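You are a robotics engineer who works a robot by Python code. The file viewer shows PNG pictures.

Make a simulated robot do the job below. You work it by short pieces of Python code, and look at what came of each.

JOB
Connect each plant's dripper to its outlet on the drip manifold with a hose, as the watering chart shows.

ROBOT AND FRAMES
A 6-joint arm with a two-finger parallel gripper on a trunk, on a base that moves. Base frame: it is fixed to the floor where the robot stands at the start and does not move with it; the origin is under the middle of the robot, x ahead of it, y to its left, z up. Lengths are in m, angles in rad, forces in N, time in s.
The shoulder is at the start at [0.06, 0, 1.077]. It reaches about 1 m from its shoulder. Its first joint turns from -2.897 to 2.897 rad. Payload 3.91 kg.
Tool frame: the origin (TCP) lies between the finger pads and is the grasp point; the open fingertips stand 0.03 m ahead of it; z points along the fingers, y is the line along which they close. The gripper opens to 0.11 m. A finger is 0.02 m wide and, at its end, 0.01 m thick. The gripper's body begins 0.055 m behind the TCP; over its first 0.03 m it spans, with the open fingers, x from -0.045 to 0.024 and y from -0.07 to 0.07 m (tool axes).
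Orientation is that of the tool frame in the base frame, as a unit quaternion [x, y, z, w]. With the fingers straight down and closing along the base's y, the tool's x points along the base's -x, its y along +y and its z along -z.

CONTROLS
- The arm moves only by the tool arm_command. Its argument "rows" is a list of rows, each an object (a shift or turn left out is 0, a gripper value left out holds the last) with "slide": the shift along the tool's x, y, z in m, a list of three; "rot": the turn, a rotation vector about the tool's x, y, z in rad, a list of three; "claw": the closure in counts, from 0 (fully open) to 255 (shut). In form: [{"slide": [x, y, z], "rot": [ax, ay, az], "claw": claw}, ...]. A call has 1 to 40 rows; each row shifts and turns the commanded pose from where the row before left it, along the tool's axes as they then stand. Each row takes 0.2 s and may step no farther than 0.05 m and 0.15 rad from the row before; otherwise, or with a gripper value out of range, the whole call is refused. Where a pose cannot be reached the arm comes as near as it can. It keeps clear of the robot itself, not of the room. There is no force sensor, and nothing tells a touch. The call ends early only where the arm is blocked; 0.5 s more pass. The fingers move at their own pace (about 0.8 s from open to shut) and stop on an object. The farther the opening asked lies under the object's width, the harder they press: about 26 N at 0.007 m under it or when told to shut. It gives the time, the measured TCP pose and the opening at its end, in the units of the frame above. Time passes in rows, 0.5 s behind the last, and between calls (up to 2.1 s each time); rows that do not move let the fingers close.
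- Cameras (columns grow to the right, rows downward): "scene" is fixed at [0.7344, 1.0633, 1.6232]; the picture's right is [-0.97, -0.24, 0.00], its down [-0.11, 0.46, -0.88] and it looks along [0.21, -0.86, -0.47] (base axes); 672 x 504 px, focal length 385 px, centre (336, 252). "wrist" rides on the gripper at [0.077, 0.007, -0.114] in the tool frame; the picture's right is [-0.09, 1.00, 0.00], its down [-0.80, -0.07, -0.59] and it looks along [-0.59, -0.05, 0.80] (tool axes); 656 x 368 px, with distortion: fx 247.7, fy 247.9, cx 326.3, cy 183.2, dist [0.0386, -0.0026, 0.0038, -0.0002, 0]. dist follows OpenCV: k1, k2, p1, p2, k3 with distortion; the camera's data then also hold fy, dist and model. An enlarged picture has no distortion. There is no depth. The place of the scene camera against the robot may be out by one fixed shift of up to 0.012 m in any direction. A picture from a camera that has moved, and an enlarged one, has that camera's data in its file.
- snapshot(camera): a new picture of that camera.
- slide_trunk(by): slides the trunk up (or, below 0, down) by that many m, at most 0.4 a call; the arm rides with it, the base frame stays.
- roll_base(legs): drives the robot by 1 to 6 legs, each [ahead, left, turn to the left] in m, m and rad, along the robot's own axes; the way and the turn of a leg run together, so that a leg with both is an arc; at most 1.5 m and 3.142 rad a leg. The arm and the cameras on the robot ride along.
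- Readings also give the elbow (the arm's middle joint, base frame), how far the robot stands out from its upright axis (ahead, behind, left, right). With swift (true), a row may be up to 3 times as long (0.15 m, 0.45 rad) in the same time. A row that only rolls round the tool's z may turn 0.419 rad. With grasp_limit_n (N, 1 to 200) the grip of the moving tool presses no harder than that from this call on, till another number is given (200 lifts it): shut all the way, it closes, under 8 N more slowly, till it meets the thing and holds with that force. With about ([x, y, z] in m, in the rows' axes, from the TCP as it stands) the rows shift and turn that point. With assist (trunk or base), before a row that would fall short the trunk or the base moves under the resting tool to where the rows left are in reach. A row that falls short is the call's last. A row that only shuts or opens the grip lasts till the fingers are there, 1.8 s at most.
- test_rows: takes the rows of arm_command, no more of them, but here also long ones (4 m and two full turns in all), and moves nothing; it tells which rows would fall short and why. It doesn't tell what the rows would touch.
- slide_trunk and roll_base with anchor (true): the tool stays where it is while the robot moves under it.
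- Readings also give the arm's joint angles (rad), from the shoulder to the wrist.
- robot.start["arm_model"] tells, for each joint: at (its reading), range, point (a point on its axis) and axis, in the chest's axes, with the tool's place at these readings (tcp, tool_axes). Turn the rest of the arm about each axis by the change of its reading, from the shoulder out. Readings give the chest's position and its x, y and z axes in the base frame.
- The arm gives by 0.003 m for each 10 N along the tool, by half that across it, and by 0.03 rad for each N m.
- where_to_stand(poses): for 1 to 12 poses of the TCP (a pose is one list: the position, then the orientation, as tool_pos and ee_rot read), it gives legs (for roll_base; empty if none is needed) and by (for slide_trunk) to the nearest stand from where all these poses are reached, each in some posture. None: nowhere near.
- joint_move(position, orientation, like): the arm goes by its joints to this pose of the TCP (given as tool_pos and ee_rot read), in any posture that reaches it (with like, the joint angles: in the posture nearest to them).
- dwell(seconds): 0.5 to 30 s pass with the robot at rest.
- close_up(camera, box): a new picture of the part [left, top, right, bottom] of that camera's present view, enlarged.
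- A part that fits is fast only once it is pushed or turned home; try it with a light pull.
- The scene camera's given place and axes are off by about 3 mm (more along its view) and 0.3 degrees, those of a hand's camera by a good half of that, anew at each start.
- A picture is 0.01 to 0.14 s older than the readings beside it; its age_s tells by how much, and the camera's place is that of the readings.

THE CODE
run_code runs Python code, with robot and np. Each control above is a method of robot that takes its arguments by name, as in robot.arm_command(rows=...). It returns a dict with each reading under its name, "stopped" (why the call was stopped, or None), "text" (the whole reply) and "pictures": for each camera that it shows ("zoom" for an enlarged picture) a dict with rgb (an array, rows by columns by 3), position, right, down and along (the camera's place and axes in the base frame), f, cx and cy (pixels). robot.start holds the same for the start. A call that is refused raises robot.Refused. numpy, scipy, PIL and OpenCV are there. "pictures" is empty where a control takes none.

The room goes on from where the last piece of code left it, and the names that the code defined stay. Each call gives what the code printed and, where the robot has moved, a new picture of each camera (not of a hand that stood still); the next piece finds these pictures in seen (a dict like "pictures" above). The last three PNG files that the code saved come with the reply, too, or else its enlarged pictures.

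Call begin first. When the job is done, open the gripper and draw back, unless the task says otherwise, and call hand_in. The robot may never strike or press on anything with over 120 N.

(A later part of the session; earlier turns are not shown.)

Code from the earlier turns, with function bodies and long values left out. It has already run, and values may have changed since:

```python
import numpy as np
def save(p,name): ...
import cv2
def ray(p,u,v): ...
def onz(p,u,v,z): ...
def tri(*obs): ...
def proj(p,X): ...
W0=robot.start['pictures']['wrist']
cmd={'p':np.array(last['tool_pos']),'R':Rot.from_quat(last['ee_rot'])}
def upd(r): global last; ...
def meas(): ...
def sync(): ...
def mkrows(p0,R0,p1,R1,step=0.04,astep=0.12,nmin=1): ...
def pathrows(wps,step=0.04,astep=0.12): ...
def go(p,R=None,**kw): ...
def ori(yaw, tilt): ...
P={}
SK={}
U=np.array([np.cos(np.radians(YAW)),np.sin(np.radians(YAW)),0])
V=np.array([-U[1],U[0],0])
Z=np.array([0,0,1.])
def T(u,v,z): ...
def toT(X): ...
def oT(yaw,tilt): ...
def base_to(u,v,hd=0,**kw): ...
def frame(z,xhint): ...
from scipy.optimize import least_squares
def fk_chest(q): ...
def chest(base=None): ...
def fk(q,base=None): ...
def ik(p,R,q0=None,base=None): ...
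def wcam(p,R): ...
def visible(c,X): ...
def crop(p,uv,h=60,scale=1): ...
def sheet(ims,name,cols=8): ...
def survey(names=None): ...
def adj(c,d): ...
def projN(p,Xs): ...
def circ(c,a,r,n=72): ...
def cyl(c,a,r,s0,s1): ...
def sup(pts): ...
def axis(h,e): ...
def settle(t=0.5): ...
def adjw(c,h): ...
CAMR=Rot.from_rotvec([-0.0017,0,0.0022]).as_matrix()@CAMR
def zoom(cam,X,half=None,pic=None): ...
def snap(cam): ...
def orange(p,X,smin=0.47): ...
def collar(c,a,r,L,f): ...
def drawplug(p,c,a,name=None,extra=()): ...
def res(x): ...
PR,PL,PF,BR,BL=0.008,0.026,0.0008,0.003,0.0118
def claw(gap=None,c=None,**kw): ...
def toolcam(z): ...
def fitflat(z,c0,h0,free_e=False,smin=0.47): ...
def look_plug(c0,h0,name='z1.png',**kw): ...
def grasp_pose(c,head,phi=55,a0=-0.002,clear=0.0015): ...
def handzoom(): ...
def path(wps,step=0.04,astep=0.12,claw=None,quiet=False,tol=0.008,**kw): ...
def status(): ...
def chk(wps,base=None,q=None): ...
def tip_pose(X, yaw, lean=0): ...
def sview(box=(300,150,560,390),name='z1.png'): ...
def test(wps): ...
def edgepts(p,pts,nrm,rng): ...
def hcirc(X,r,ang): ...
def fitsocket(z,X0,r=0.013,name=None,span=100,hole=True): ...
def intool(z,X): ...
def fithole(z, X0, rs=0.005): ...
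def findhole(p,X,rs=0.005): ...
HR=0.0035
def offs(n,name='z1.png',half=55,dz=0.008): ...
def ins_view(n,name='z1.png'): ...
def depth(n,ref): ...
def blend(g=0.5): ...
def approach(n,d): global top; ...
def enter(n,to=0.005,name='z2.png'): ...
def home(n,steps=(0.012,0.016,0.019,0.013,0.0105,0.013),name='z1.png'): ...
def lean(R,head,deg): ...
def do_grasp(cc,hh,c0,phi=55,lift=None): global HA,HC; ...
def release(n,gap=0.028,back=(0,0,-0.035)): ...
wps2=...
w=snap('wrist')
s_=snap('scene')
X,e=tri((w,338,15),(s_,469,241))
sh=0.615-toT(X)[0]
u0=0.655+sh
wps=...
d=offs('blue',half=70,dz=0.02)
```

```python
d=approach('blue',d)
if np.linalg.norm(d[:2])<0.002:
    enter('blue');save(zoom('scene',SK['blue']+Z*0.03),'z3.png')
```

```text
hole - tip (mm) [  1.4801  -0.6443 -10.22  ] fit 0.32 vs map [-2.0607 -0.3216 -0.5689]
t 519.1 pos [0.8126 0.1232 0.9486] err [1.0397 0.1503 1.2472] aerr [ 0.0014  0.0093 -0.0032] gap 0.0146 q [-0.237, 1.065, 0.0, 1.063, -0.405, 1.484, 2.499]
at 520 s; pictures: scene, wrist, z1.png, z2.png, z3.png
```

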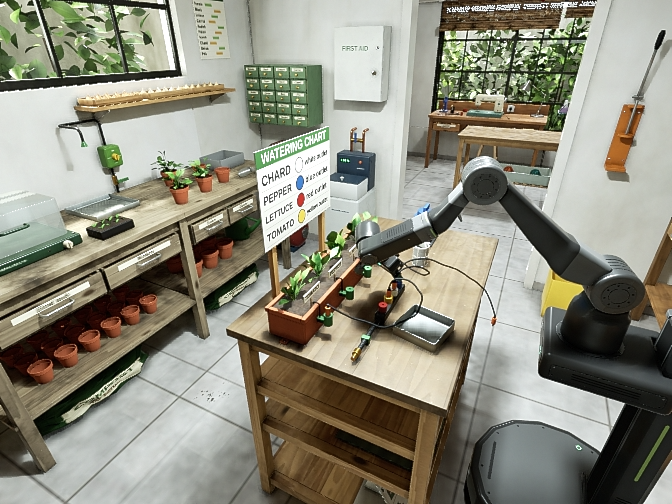

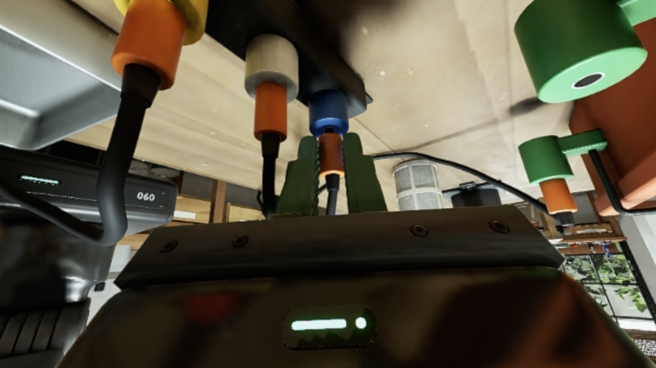

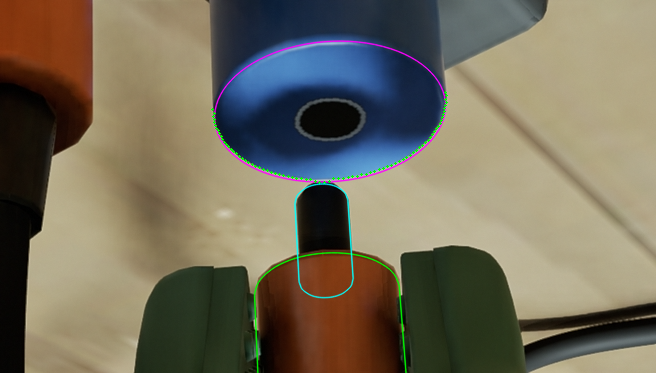

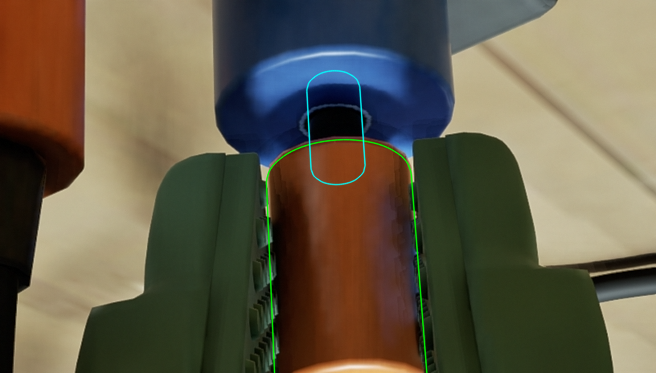

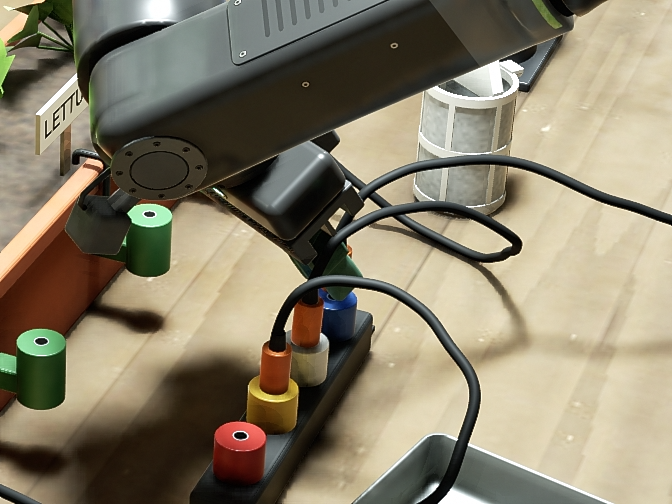

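```python
home('blue');save(zoom('scene',SK['blue']+Z*0.03),'z2.png')
```

```text
0.012 lag mm 5.8
0.016 lag mm 5.6
0.019 lag mm 8.4
0.013 lag mm 2.7
0.0105 lag mm 0.4
0.013 lag mm 2.8
at 530 s; pictures: scene, wrist, z1.png, z2.png
```

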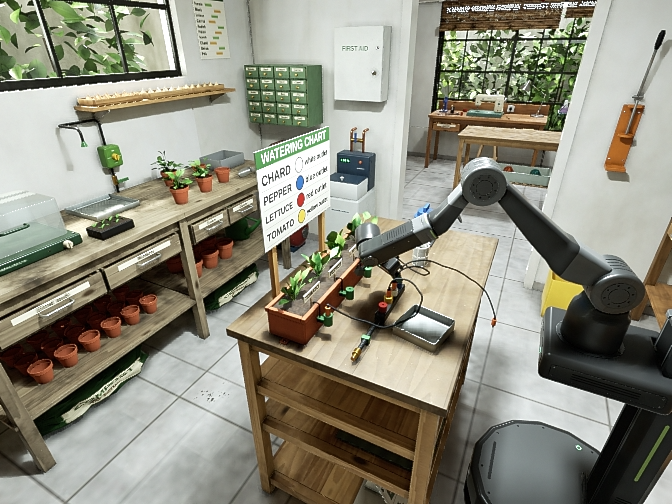

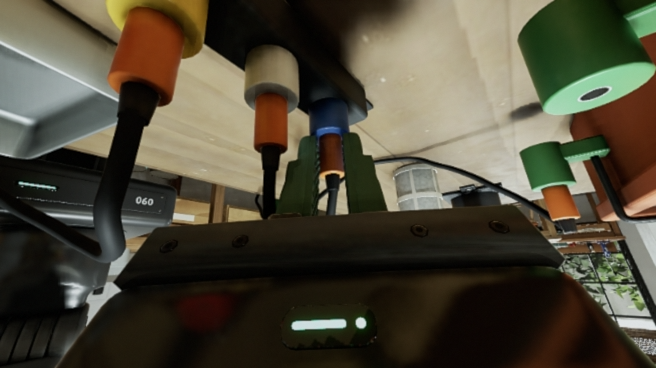

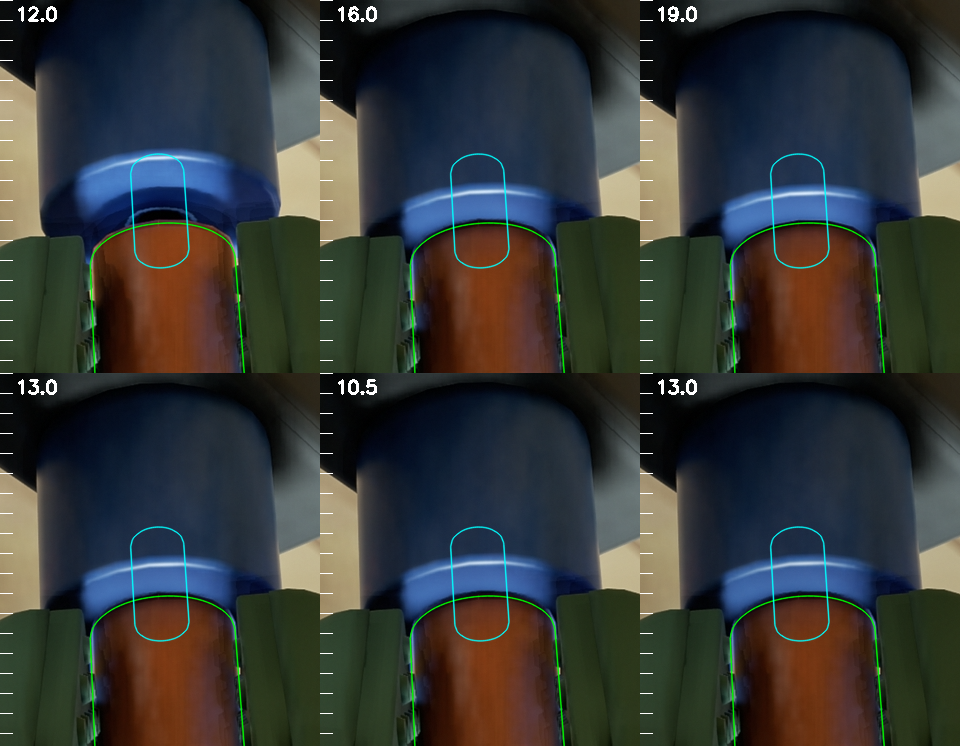

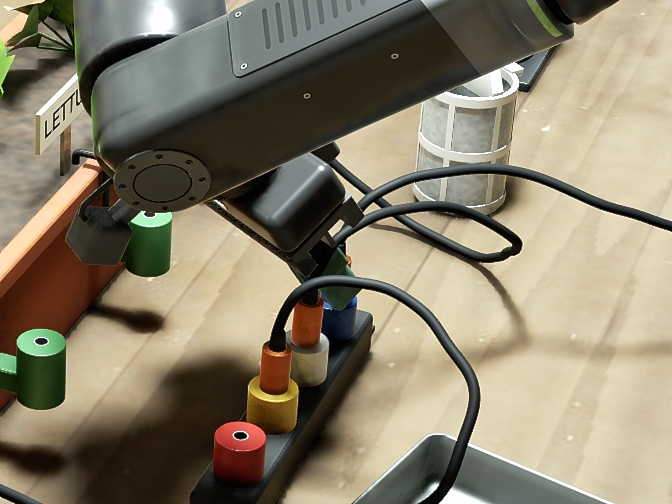

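```python
release('blue')
wps=[(cmd['p']+T(0.01,0.015,0.12),None),(T(0.70,0.0,1.2),oT(-30,10)),(T(0.58,-0.12,1.15),oT(70,-15))]
if test(wps): path(wps,step=0.03);settle();blend(0.7);sview((350,190,530,340),name='z1.png')
w=snap('wrist');P['w6']=w
```

```text
gap 0.0279 None
13 every row is in reach
t 542.4 pos [ 0.5799 -0.1178  1.1517] err [-0.1437  2.2206  1.7   ] aerr [-0.0086  0.0009  0.0034] gap 0.0284 q [0.34, 0.307, 0.0, 1.614, -0.284, 1.232, -1.47]
at 543 s; pictures: scene, wrist, z3.png, z1.png
```

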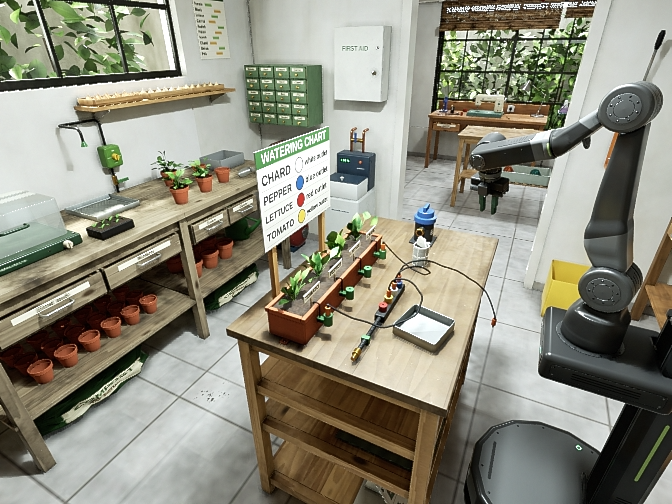

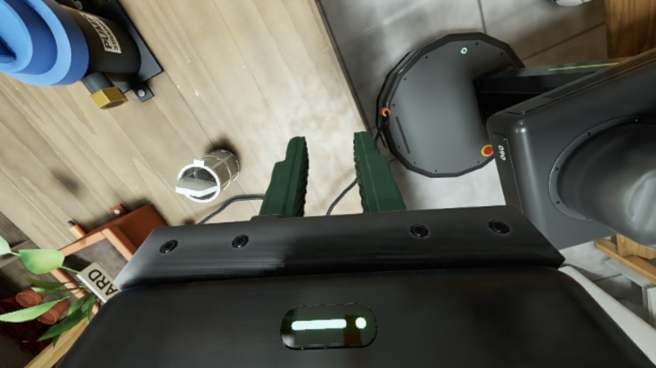

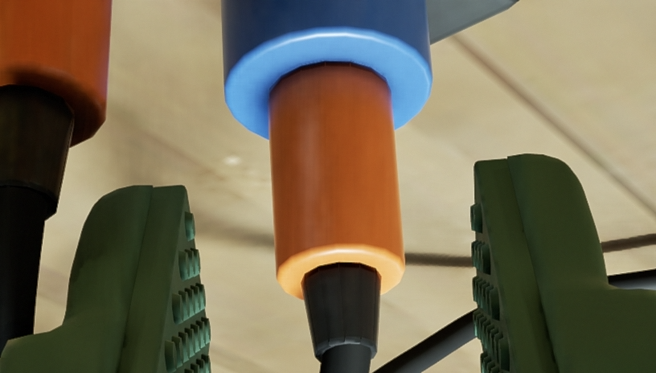

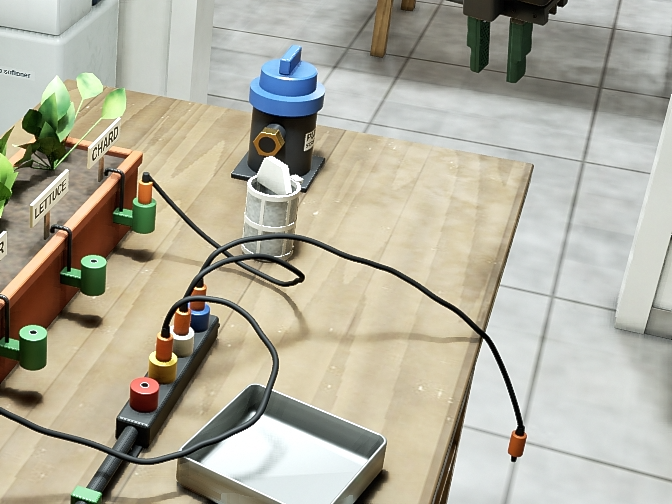

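```python
s_=snap('scene');X,e=tri((w,386,112),(s_,493.5,322));print(toT(X),e);DP=X
for n,(a,b,z) in dict(ball=(565,0,0.11),bench=(607,55,0.0),bench2=(608,5,0.3),base=(520,60,0.2),shelf=(595,243,0.0),freezer=(565,267,0.85)).items(): print(n,toT(onz(w,a,b,z)))
w0=W0
for n,(a,b,z) in dict(fr1=(500,109,0.85),fr2=(560,0,0.85),fr3=(656,215,0.85)).items(): print(n,toT(onz(w0,a,b,z)))
save(zoom('scene',X),'z1.png')
wps=[(T(0.58,-0.2,1.25),oT(170,20))]
chk(wps)
```

```text
[ 0.481  -0.0669  0.7242] [0.0006 0.0006]
ball [-0.3393 -0.0656  0.11  ]
bench [-0.5573  0.2286  0.    ]
bench2 [-0.3037 -0.0107  0.3   ]
base [-0.11    0.0529  0.2   ]
shelf [-0.4332  1.22    0.    ]
freezer [0.2834 0.3409 0.85  ]
fr1 [0.3889 0.7024 0.85  ]
fr2 [0.2247 0.6961 0.85  ]
fr3 [0.5899 1.2117 0.85  ]
[ 0.58 -0.2   1.25] q [ 0.4   0.47  0.    1.14 -0.14  1.85 -3.  ] err 0.1411 margin 0.00 dq 0.26
at 543 s; pictures: z1.png
```

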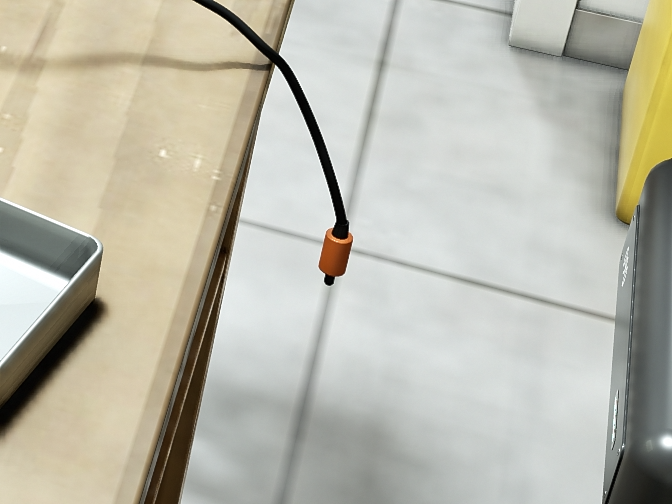

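```python
go(T(0.58,-0.1,1.17),oT(-20,15),quiet=True)
r=base_to(0.11,0.27)
HC=np.array([0.002,0,0.024]);HA=np.array([np.sin(np.radians(35)),0,np.cos(np.radians(35))])
Rg=oT(-25,35);pg=DP-Rg.apply(HC);fw=axis(-25,0)
wps=[(T(0.44,-0.06,1.0),Rg),(pg-fw*0.06+Z*0.06,Rg),(pg-fw*0.05,Rg),(pg,Rg)]
chk(wps);test(wps)
```

```text
base [0.1049 0.2648 0.    ] -0.23532506752201776 None tool [0.5146 0.0343 1.1682]
[ 0.44 -0.06  1.  ] q [ 0.89  0.42  0.    1.93  0.84  0.34 -1.19] err 0.0000 margin 0.73 dq 0.68
[ 0.416 -0.036  0.805] q [ 1.2   1.02  0.    1.99  2.24  0.53 -2.98] err 0.0000 margin 0.03 dq 0.70
[ 0.425 -0.041  0.745] q [ 1.19  1.19  0.    1.89  2.27  0.56 -3.  ] err 0.0117 margin 0.00 dq 0.17
[ 0.47  -0.062  0.745] q [ 1.09  1.19  0.    1.81  2.34  0.5  -2.96] err 0.0000 margin 0.04 dq 0.10
7 would fall short: row 6 (row 6: joint 6 at its end (1 is at the shoulder); short by 0.031 m and 0.017 rad; another posture of the arm reaches the last pose; with assist the robot looks for a place from which the rows are in reach)
at 548 s; pictures: scene, wrist
```

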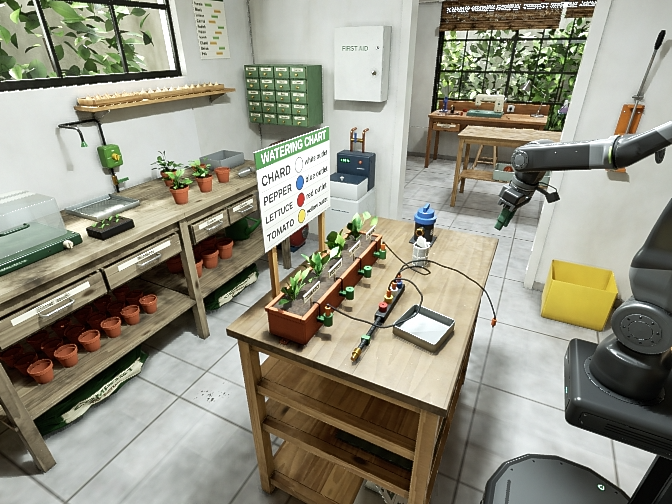

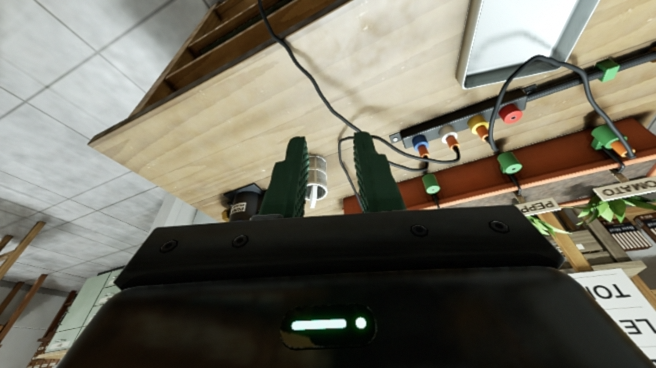

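```python
p0,R0=cmd['p'].copy(),cmd['R']
for dz in (0.2,0.28):
  for yw in (-25,-40):
    Rg=oT(yw,35);pg=DP-Rg.apply(HC);fw=axis(yw,0)
    cmd['p']=T(0.42,-0.03,1.2-dz);cmd['R']=Rg
    q0,_=ik(cmd['p'],Rg,base=(0.105,0.265,0,1.077-dz));print(dz,yw,q0)
    chk([(pg-fw*0.06+Z*0.06,Rg),(pg-fw*0.05,Rg),(pg,Rg),(pg+Z*0.05,Rg)],base=(0.105,0.265,0,1.077-dz),q=q0)
cmd['p'],cmd['R']=p0,R0
```

```text
0.2 -25 [ 0.8028 -0.0244  0.      1.7931  0.2856  0.8144 -0.5039]
[ 0.416 -0.036  0.805] q [ 0.9   0.35  0.    2.    0.87  0.34 -1.23] err 0.0000 margin 0.65 dq 0.40
[ 0.425 -0.041  0.745] q [ 0.97  0.54  0.    1.98  1.31  0.31 -1.76] err 0.0000 margin 0.68 dq 0.53
[ 0.47  -0.062  0.745] q [ 0.87  0.59  0.    1.87  1.15  0.27 -1.49] err 0.0000 margin 0.78 dq 0.26
[ 0.47  -0.062  0.795] q [ 0.81  0.46  0.    1.88  0.79  0.3  -1.08] err 0.0000 margin 0.77 dq 0.42
0.2 -40 [ 0.6821 -0.0485  0.      1.8683 -0.0151  0.7109  0.0241]
[ 0.426 -0.021  0.805] q [ 0.67  0.35  0.    2.18  0.04 -0.   -0.02] err 0.0063 margin 0.47 dq 0.26
[ 0.433 -0.027  0.745] q [ 0.65  0.56  0.    2.18  0.15 -0.21 -0.1 ] err 0.0000 margin 0.47 dq 0.21
[ 0.472 -0.059  0.745] q [ 0.66  0.61  0.    2.02  0.24 -0.1  -0.2 ] err 0.0000 margin 0.63 dq 0.15
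[ 0.472 -0.059  0.795] q [ 0.67  0.47  0.    2.05 -0.1   0.01  0.12] err 0.0054 margin 0.60 dq 0.33
0.28 -25 [ 0.8028 -0.0244  0.      1.7931  0.2856  0.8144 -0.5039]
[ 0.416 -0.036  0.805] q [ 0.85  0.16  0.    1.96  0.49  0.5  -0.79] err 0.0000 margin 0.69 dq 0.31
[ 0.425 -0.041  0.745] q [ 0.86  0.32  0.    1.98  0.73  0.37 -1.05] err 0.0000 margin 0.67 dq 0.27
[ 0.47  -0.062  0.745] q [ 0.79  0.39  0.    1.88  0.62  0.35 -0.89] err 0.0000 margin 0.77 dq 0.16
[ 0.47  -0.062  0.795] q [ 0.77  0.29  0.    1.85  0.45  0.45 -0.68] err 0.0000 margin 0.80 dq 0.21
0.28 -40 [ 0.6821 -0.0485  0.      1.8683 -0.0151  0.7109  0.0241]
[ 0.426 -0.021  0.805] q [ 0.64  0.13  0.    2.11 -0.11  0.29  0.15] err 0.0000 margin 0.54 dq 0.42
[ 0.433 -0.027  0.745] q [ 0.67  0.31  0.    2.2  -0.38  0.02  0.4 ] err 0.0034 margin 0.45 dq 0.27
[ 0.472 -0.059  0.745] q [ 0.71  0.41  0.    2.13 -0.76 -0.01  0.75] err 0.0000 margin 0.53 dq 0.38
[ 0.472 -0.059  0.795] q [ 0.65  0.28  0.    1.97 -0.1   0.28  0.13] err 0.0000 margin 0.68 dq 0.66
at 548 s; pictures: none, as the robot has not moved
```

```python
Rg=oT(-20,35);fw=axis(-20,0)
wps=[(T(0.41,-0.04,1.21),Rg)]
if test(wps):
    path(wps,claw=130)
    r=upd(robot.slide_trunk(by=-0.3));sync();print(r['stopped'],toT(cmd['p']),r['chest position'])
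    pg=DP-Rg.apply(HC)
    wps=[(pg-fw*0.06+Z*0.05,Rg),(pg-fw*0.05+Z*0.015,Rg)]
    if test(wps):
        path(wps,step=0.02);settle();blend(0.6)
        zw=zoom('wrist',DP);zs=zoom('scene',DP);save(zw,'z1.png');save(zs,'z2.png')
```

```text
2 every row is in reach
t 549.1 pos [ 0.4105 -0.0387  1.2126] err [0.5371 1.2578 2.6   ] aerr [-0.0037  0.0021  0.0027] gap 0.0537 q [0.895, -0.014, 0.0, 1.733, 0.384, 0.918, -0.709]
None [ 0.4111 -0.0388  0.9132] [0.1638, 0.2354, 0.7779]
3 every row is in reach
t 555.4 pos [ 0.4232 -0.0437  0.7578] err [ 0.5551  1.9257 -2.1585] aerr [0.0053 0.0014 0.0012] gap 0.0537 q [0.906, 0.251, 0.0, 1.929, 0.649, 0.527, -1.056]
at 556 s; pictures: scene, wrist, z1.png, z2.png
```

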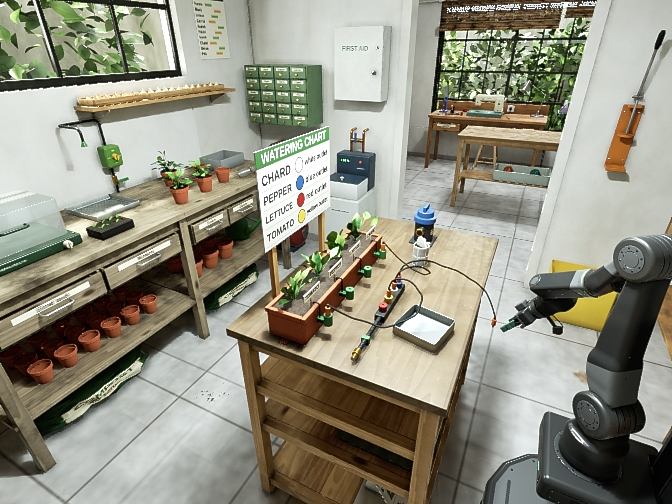

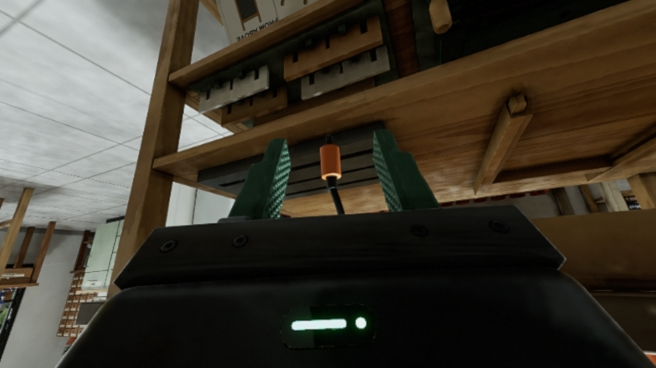

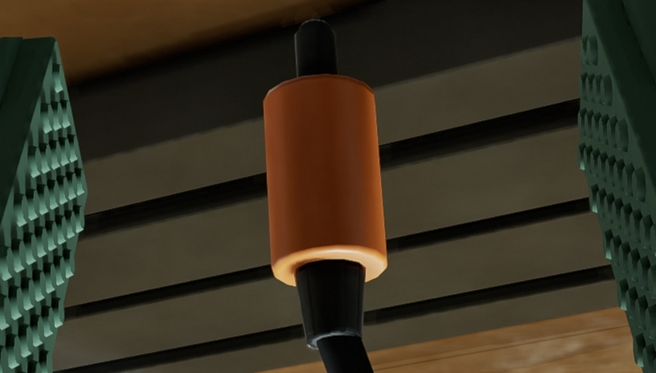

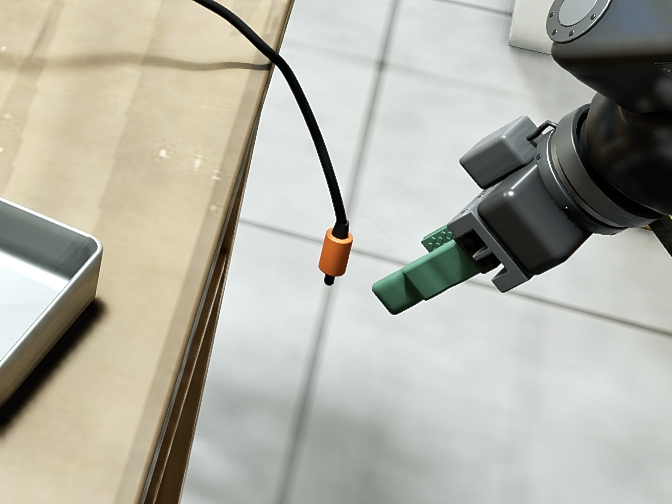

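```python
def orange2(p,X,hmax=29,smin=0.5,vmin=0.13):
    uv=proj(p,X);rad=0.019*p['f']/((X-p['position'])@p['along'])
    a=np.asarray(p['rgb']).astype(np.float32);hsv=cv2.cvtColor(cv2.GaussianBlur(a,(0,0),0.7)/255,cv2.COLOR_RGB2HSV)
    m=(((hsv[...,0]>8)&(hsv[...,0]<hmax)&(hsv[...,1]>smin)&(hsv[...,2]>vmin))|((hsv[...,0]<42)&(hsv[...,1]>0.4)&(hsv[...,2]>0.62))).astype(np.uint8)
    yy,xx=np.mgrid[:m.shape[0],:m.shape[1]];m[(xx-uv[0])**2+(yy-uv[1])**2>(1.25*rad)**2]=0
    m=cv2.morphologyEx(m,cv2.MORPH_OPEN,np.ones((3,3),np.uint8))
    n,lab,st,cen=cv2.connectedComponentsWithStats(m);i=1+np.argmax(st[1:,4])
    yy,xx=np.nonzero(lab==i);return np.c_[xx,yy]+0.5
def fithang(zw,zs,c0):
    sw=sup(orange2(zw,c0))+0.5;ss=sup(orange2(zs,c0,hmax=36))+0.5
    def ax(x): a=-Z+U*x[3]*0.01+V*x[4]*0.01;return a/np.linalg.norm(a)
    def res(x):
        return np.r_[sup(projN(zw,collar(x[:3]/1000,ax(x),PR,PL,PF)))-sw,sup(projN(zs,collar((x[:3]+x[5:8])/1000,ax(x),PR,PL,PF)))-ss,x[5:8]*0.5]
    s=least_squares(res,np.r_[c0*1000,0.1,0.1,0.1,0.1,0.1],loss='soft_l1',jac='3-point')
    c=s.x[:3]/1000;a=ax(s.x);drawplug(zw,c,a,'z1.png');drawplug(zs,c+s.x[5:8]/1000,a,'z2.png')
    M=np.c_[zw['right'],zw['down'],zw['along']];ct=intool(zw,c);at=CAMR@(M.T@a)
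    print(toT(c),toT(a),'scene shift',s.x[5:8],'rms',np.sqrt(np.mean(s.fun**2)),'tool',ct*1000,at,np.degrees(np.arctan2(at[0],at[2])))
    return c,ct,at
c,ct,at=fithang(zw,zs,DP)
```

```text
[ 0.479  -0.066   0.7241] [-0.0083  0.0035 -1.    ] scene shift [ 0.8316 -1.6169 -0.4735] rms 1.4344409292616478 tool [-31.2857  -2.0113  64.0455] [ 0.5766 -0.0029  0.8171] 35.21084559596174
at 556 s; pictures: z1.png, z2.png
```

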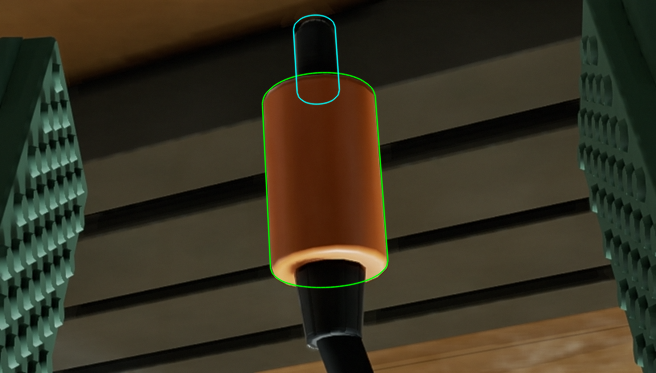

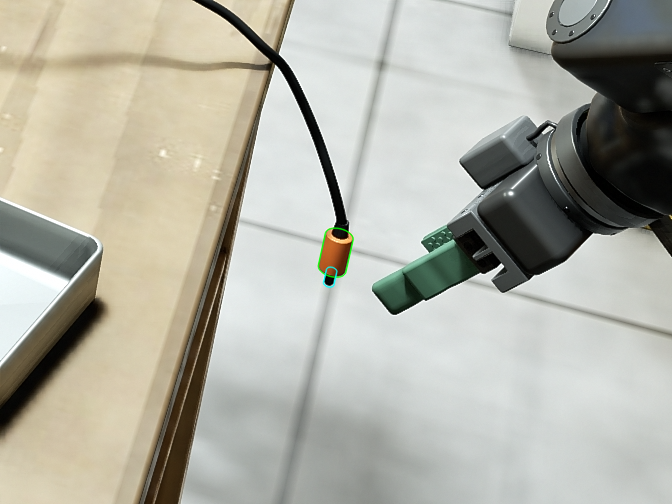

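```python
HC=np.array([0.0005,0,0.0255])
go(cmd['p']+cmd['R'].apply(ct-HC),step=0.008,claw=160);settle()
zw=zoom('wrist',c,half=62);zs=zoom('scene',c)
c2,h,e,_=c,0,0,0
sw=sup(orange2(zw,c))+0.5
s=least_squares(lambda x:sup(projN(zw,collar(x/1000,-Z,PR,PL,PF)))-sw,c*1000,loss='soft_l1',jac='3-point')
ct=intool(zw,s.x/1000);print(ct*1000,np.sqrt(np.mean(s.fun**2)));drawplug(zw,s.x/1000,-Z,'z1.png');save(zs,'z2.png')
```

```text
t 557.7 pos [ 0.4668 -0.0622  0.7463] err [-0.0205  0.8762  0.7415] aerr [0.0032 0.0042 0.0002] gap 0.0407 q [0.836, 0.356, 0.0, 1.845, 0.63, 0.475, -0.984]
[ 0.6308  0.3958 25.3696] 2.3878142800775346
at 558 s; pictures: scene, wrist, z1.png, z2.png
```

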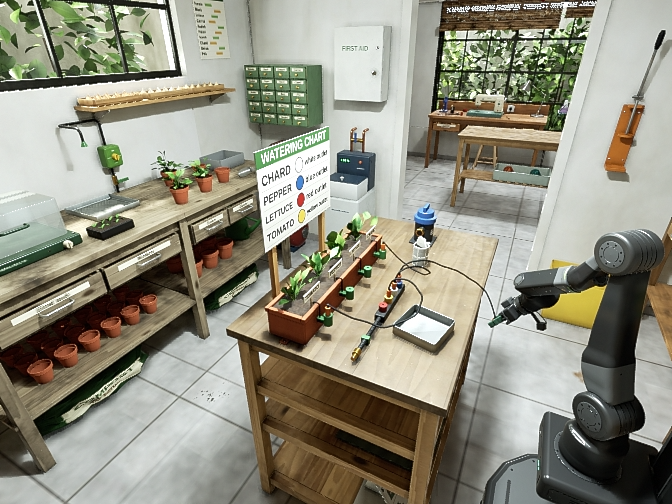

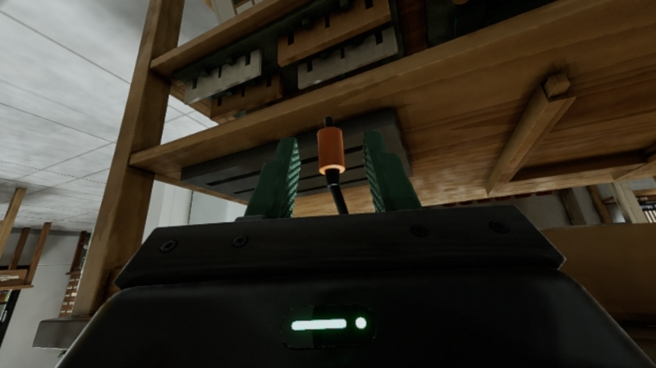

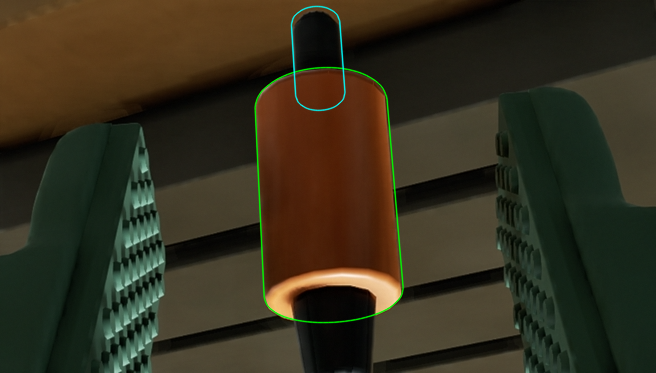

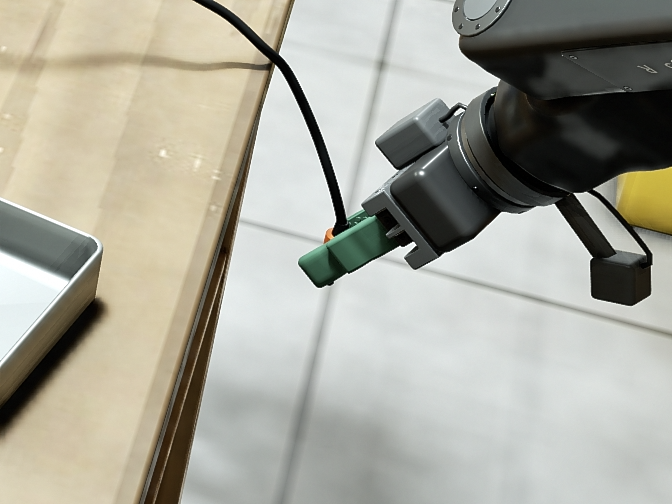

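```python
claw(0.022);claw(c=255);settle()
HC=ct.copy();HC[1]=0
H1=handzoom();drawplug(toolcam(H1),HC,HA,'z1.png');save(H1,'z3.png')
p,R=meas();zs=zoom('scene',c,half=30)
fing=np.array([[x,y,z] for x in(-0.01,0.01) for y in (0.0073,0.0173) for z in (0.01,0.03)])
drawplug(zs,p+R.apply(HC),R.apply(HA),'z2.png',extra=[(p+R.apply(fing),(255,0,255))])
```

```text
gap 0.0216 None
gap 0.0146 None
at 560 s; pictures: scene, wrist, z1.png, z3.png, z2.png
```

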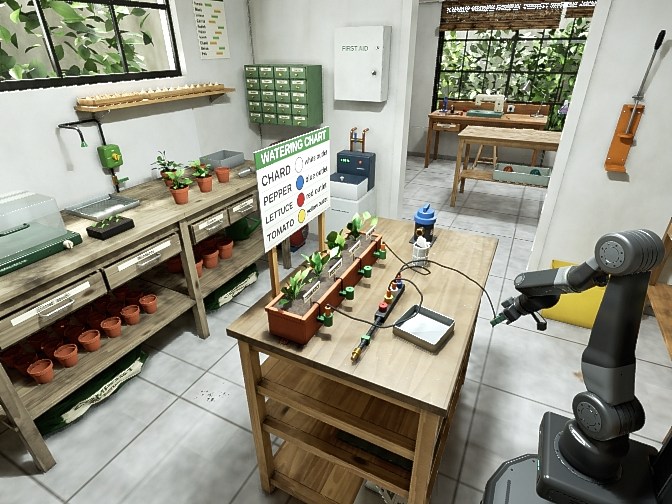

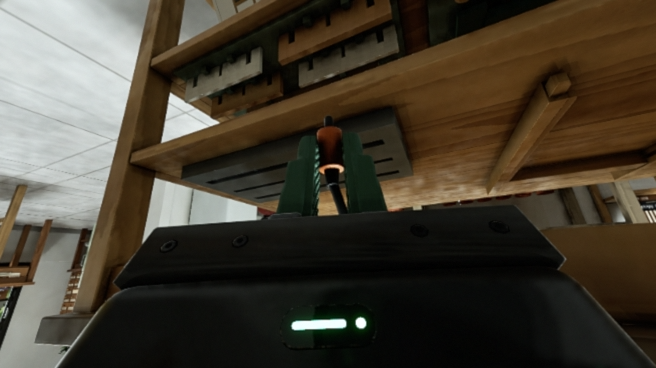

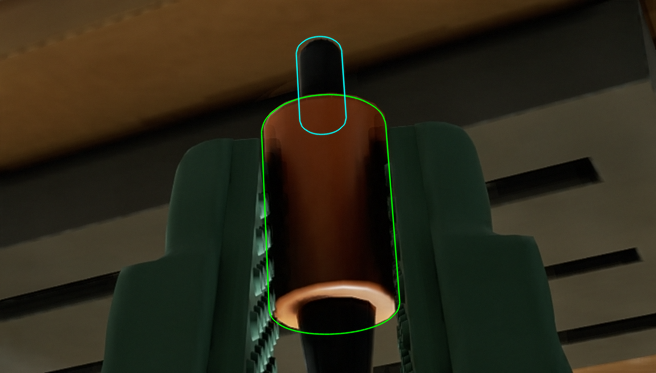

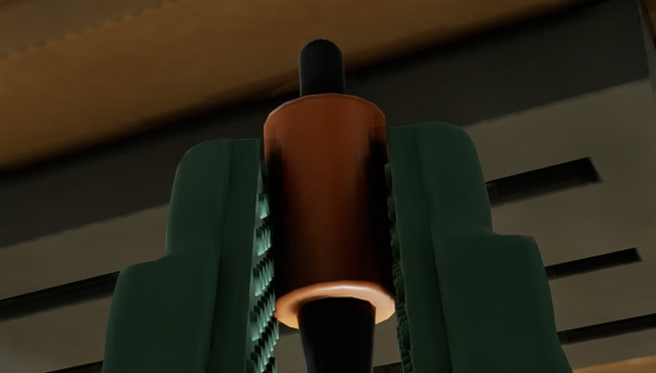

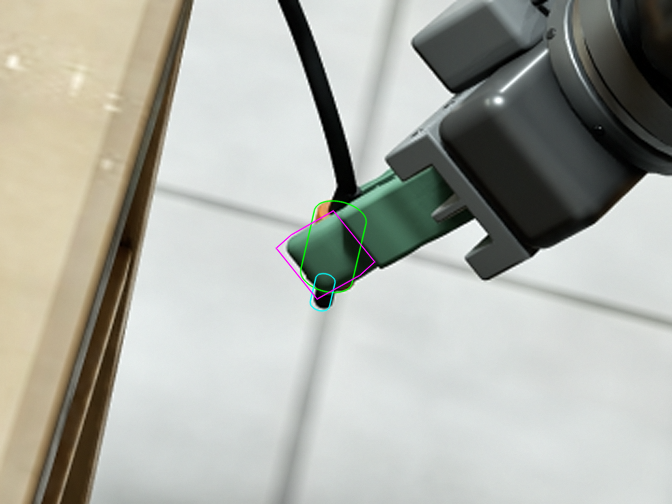

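```python
go(cmd['p']+Z*0.04-U*0.01,step=0.01,quiet=True)
r=upd(robot.slide_trunk(by=0.3));sync();print(r['stopped'],toT(cmd['p']),r['chest position']);sview((340,150,560,350),'z1.png')
wps=[(T(0.56,-0.04,1.18),oT(-15,35)),(T(0.72,-0.02,1.29),oT(-10,35)),(T(0.86,0.06,1.28),oT(-15,35))]
chk(wps+[(T(0.89,0.2,1.2),oT(-35,35)),tip_pose(SK['pepper']+Z*0.1,-45),tip_pose(SK['pepper']-Z*0.015,-45)])
if test(wps):
    path(wps[:2],step=0.015,astep=0.07);sview((320,110,560,350),'z2.png');blend()
```

```text
None [ 0.4573 -0.061   1.0841] [0.1639, 0.2342, 1.0771]
[ 0.56 -0.04  1.18] q [ 0.61  0.24  0.    1.58  0.29  0.75 -0.51] err 0.0000 margin 0.93 dq 0.23
[ 0.72 -0.02  1.29] q [ 0.41  0.45  0.    1.03  0.15  1.07 -0.27] err 0.0000 margin 0.94 dq 0.21
[0.86 0.06 1.28] q [ 0.18  0.7   0.    0.72 -0.05  1.12  0.09] err 0.0000 margin 0.68 dq 0.20
[0.89 0.2  1.2 ] q [-0.1   0.78  0.    0.87 -0.45  1.05  0.85] err 0.0000 margin 0.80 dq 0.39
[0.907 0.268 1.081] q [-0.21  0.95  0.    0.92 -0.61  1.    1.27] err 0.0000 margin 0.88 dq 0.22
[0.907 0.268 0.966] q [-0.21  1.08  0.    1.03 -0.73  0.81  1.45] err 0.0000 margin 0.98 dq 0.19
6 every row is in reach
t 571.3 pos [ 0.7219 -0.0217  1.2908] err [ 1.876  -1.6686  0.8   ] aerr [ 0.0007 -0.0076 -0.0074] gap 0.0146 q [0.422, 0.45, 0.0, 1.028, 0.164, 1.066, -0.278]
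at 571 s; pictures: scene, wrist, z1.png, z2.png
```

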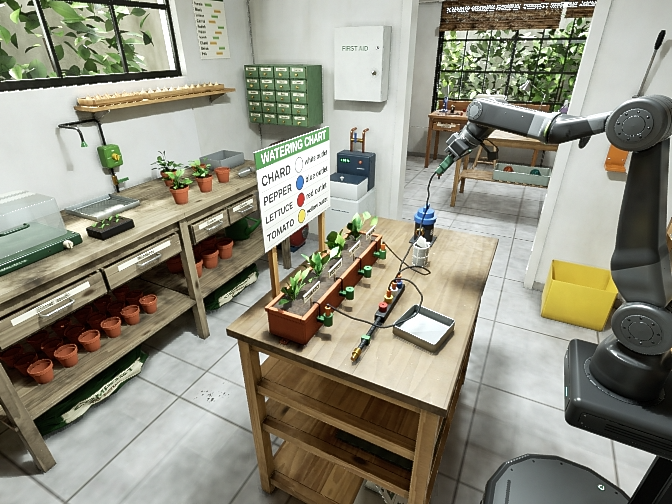

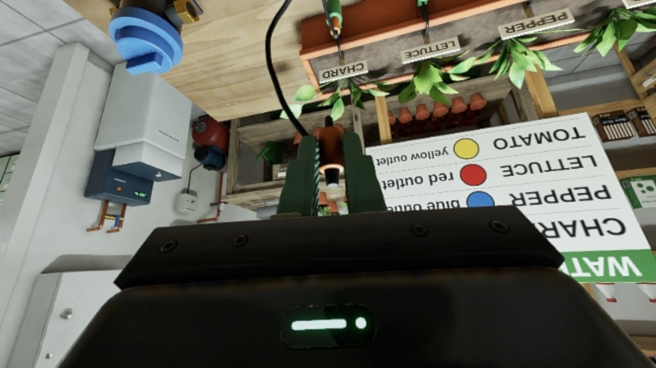

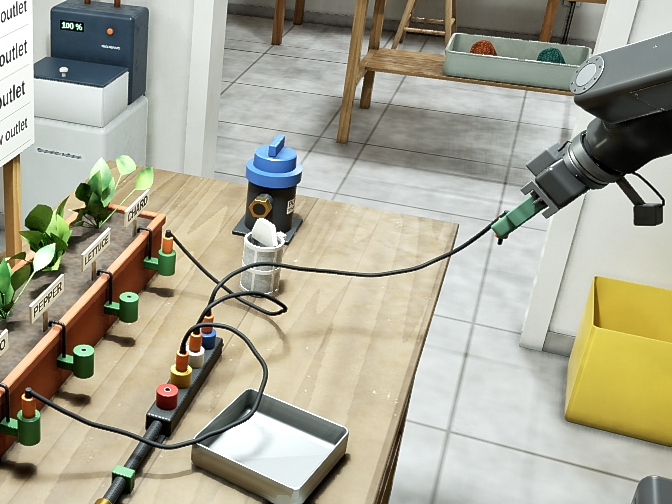

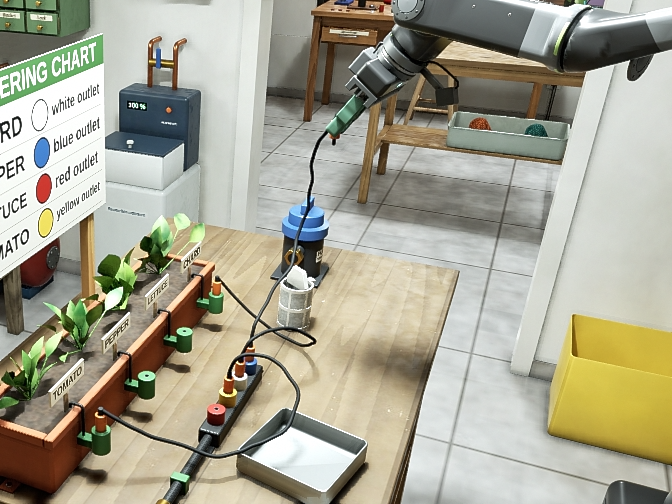

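```python
wps=[(T(0.89,0.02,1.27),oT(-20,35)),(T(0.91,0.14,1.22),oT(-35,35)),tip_pose(SK['pepper']+Z*0.16,-45)]
if test(wps):
    path(wps[:2],step=0.015,astep=0.07);sview((300,130,500,350),'z1.png');blend()
    path(wps[2:],step=0.012,astep=0.07);sview((300,160,480,350),'z2.png');blend()
```

```text
6 every row is in reach
t 576.5 pos [0.909  0.138  1.2197] err [-0.951  -1.9708 -0.3   ] aerr [0.0033 0.0074 0.0022] gap 0.0146 q [0.0, 0.831, 0.0, 0.705, -0.374, 1.121, 0.689]
t 580.8 pos [0.9051 0.2681 1.1414] err [-1.4326 -0.2657  0.7855] aerr [-0.0023  0.0012 -0.0001] gap 0.0146 q [-0.213, 0.892, 0.0, 0.846, -0.569, 1.112, 1.178]
at 581 s; pictures: scene, wrist, z1.png, z2.png
```

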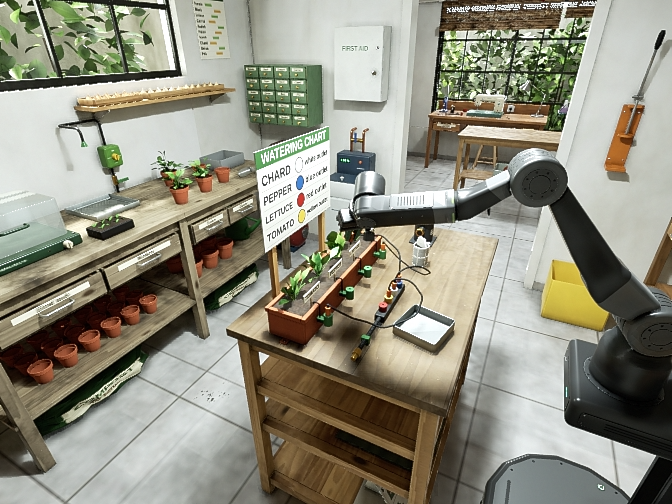

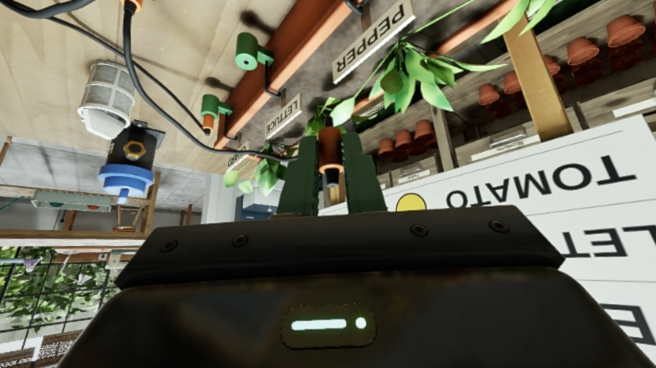

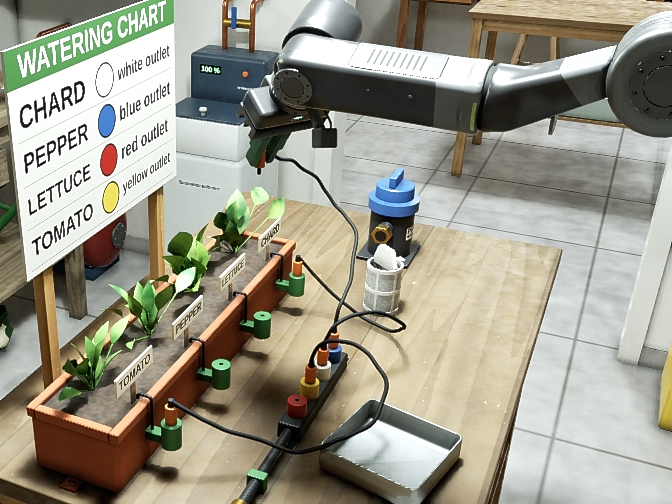

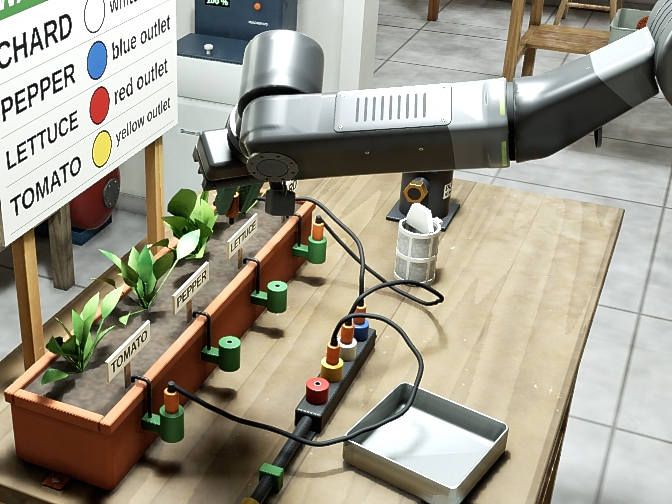

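```python
path([tip_pose(SK['pepper']+Z*0.07-U*0.03,-45),tip_pose(SK['pepper']+Z*0.03,-45)],step=0.01);settle();blend()
sview((310,220,450,340),'z2.png')
d=offs('pepper',half=62,dz=0.015)
p,R=meas();zs=zoom('scene',SK['pepper']+Z*0.025,half=40)
tipX=SK['pepper']-d;drawplug(zs,tipX+Z*(PL/2+BL),-Z,'z3.png',extra=[(hcirc(SK['pepper'],HR,np.linspace(0,6.28,30)),(255,0,255))])
```

```text
t 584.5 pos [0.9071 0.2682 1.0102] err [ 0.5836 -0.1081 -0.4145] aerr [-0.0023  0.0012 -0.0001] gap 0.0146 q [-0.208, 1.014, 0.0, 1.012, -0.679, 0.873, 1.374]
hole - tip (mm) [ -0.2622  -0.9448 -29.6977] fit 0.23 vs map [ 0.0437  0.4277 -0.7047]
at 585 s; pictures: scene, wrist, z2.png, z1.png, z3.png
```

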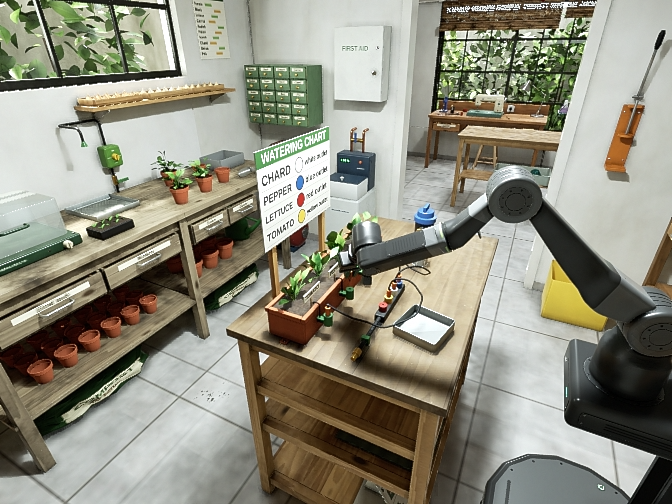

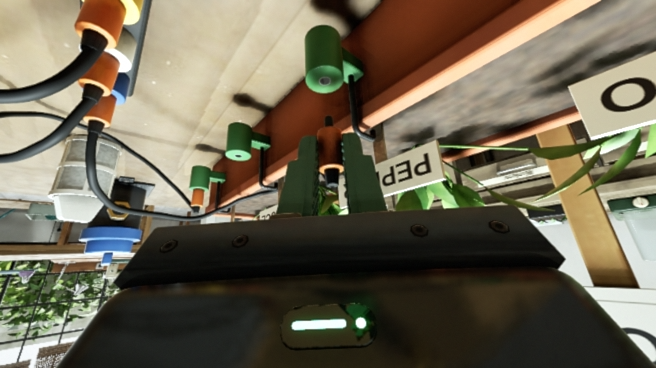

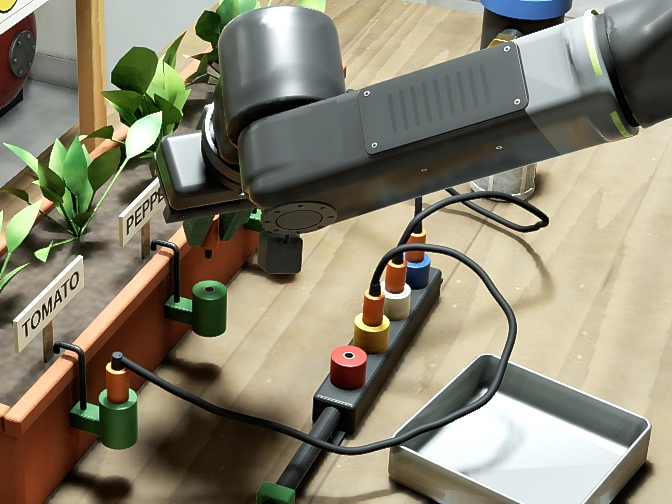

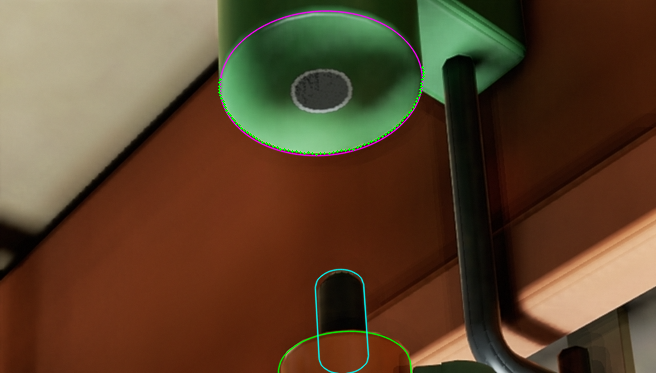

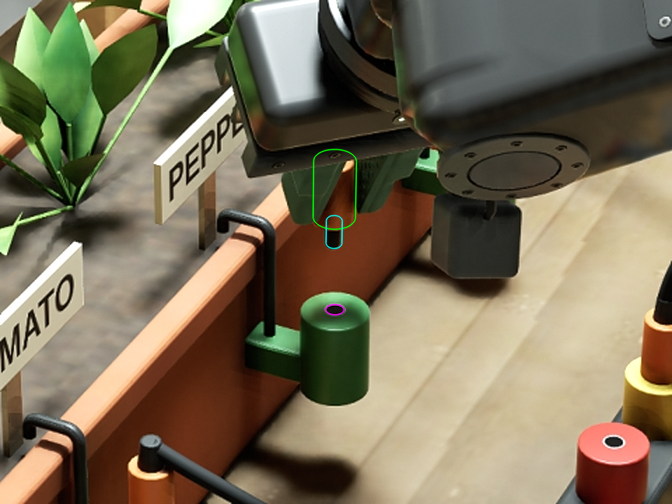

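```python
d=approach('pepper',d)
if np.linalg.norm(d[:2])<0.002:
    enter('pepper');save(zoom('scene',SK['pepper']+Z*0.02),'z3.png')
```

```text
hole - tip (mm) [  0.557    0.5027 -10.9486] fit 0.31 vs map [ 1.9628 -0.2722 -1.016 ]
t 588.9 pos [0.9071 0.2685 0.981 ] err [0.2031 0.3843 6.4391] aerr [-0.0107 -0.0036  0.0003] gap 0.0146 q [-0.204, 1.056, 0.0, 1.033, -0.724, 0.824, 1.429]
at 589 s; pictures: scene, wrist, z1.png, z2.png, z3.png
```

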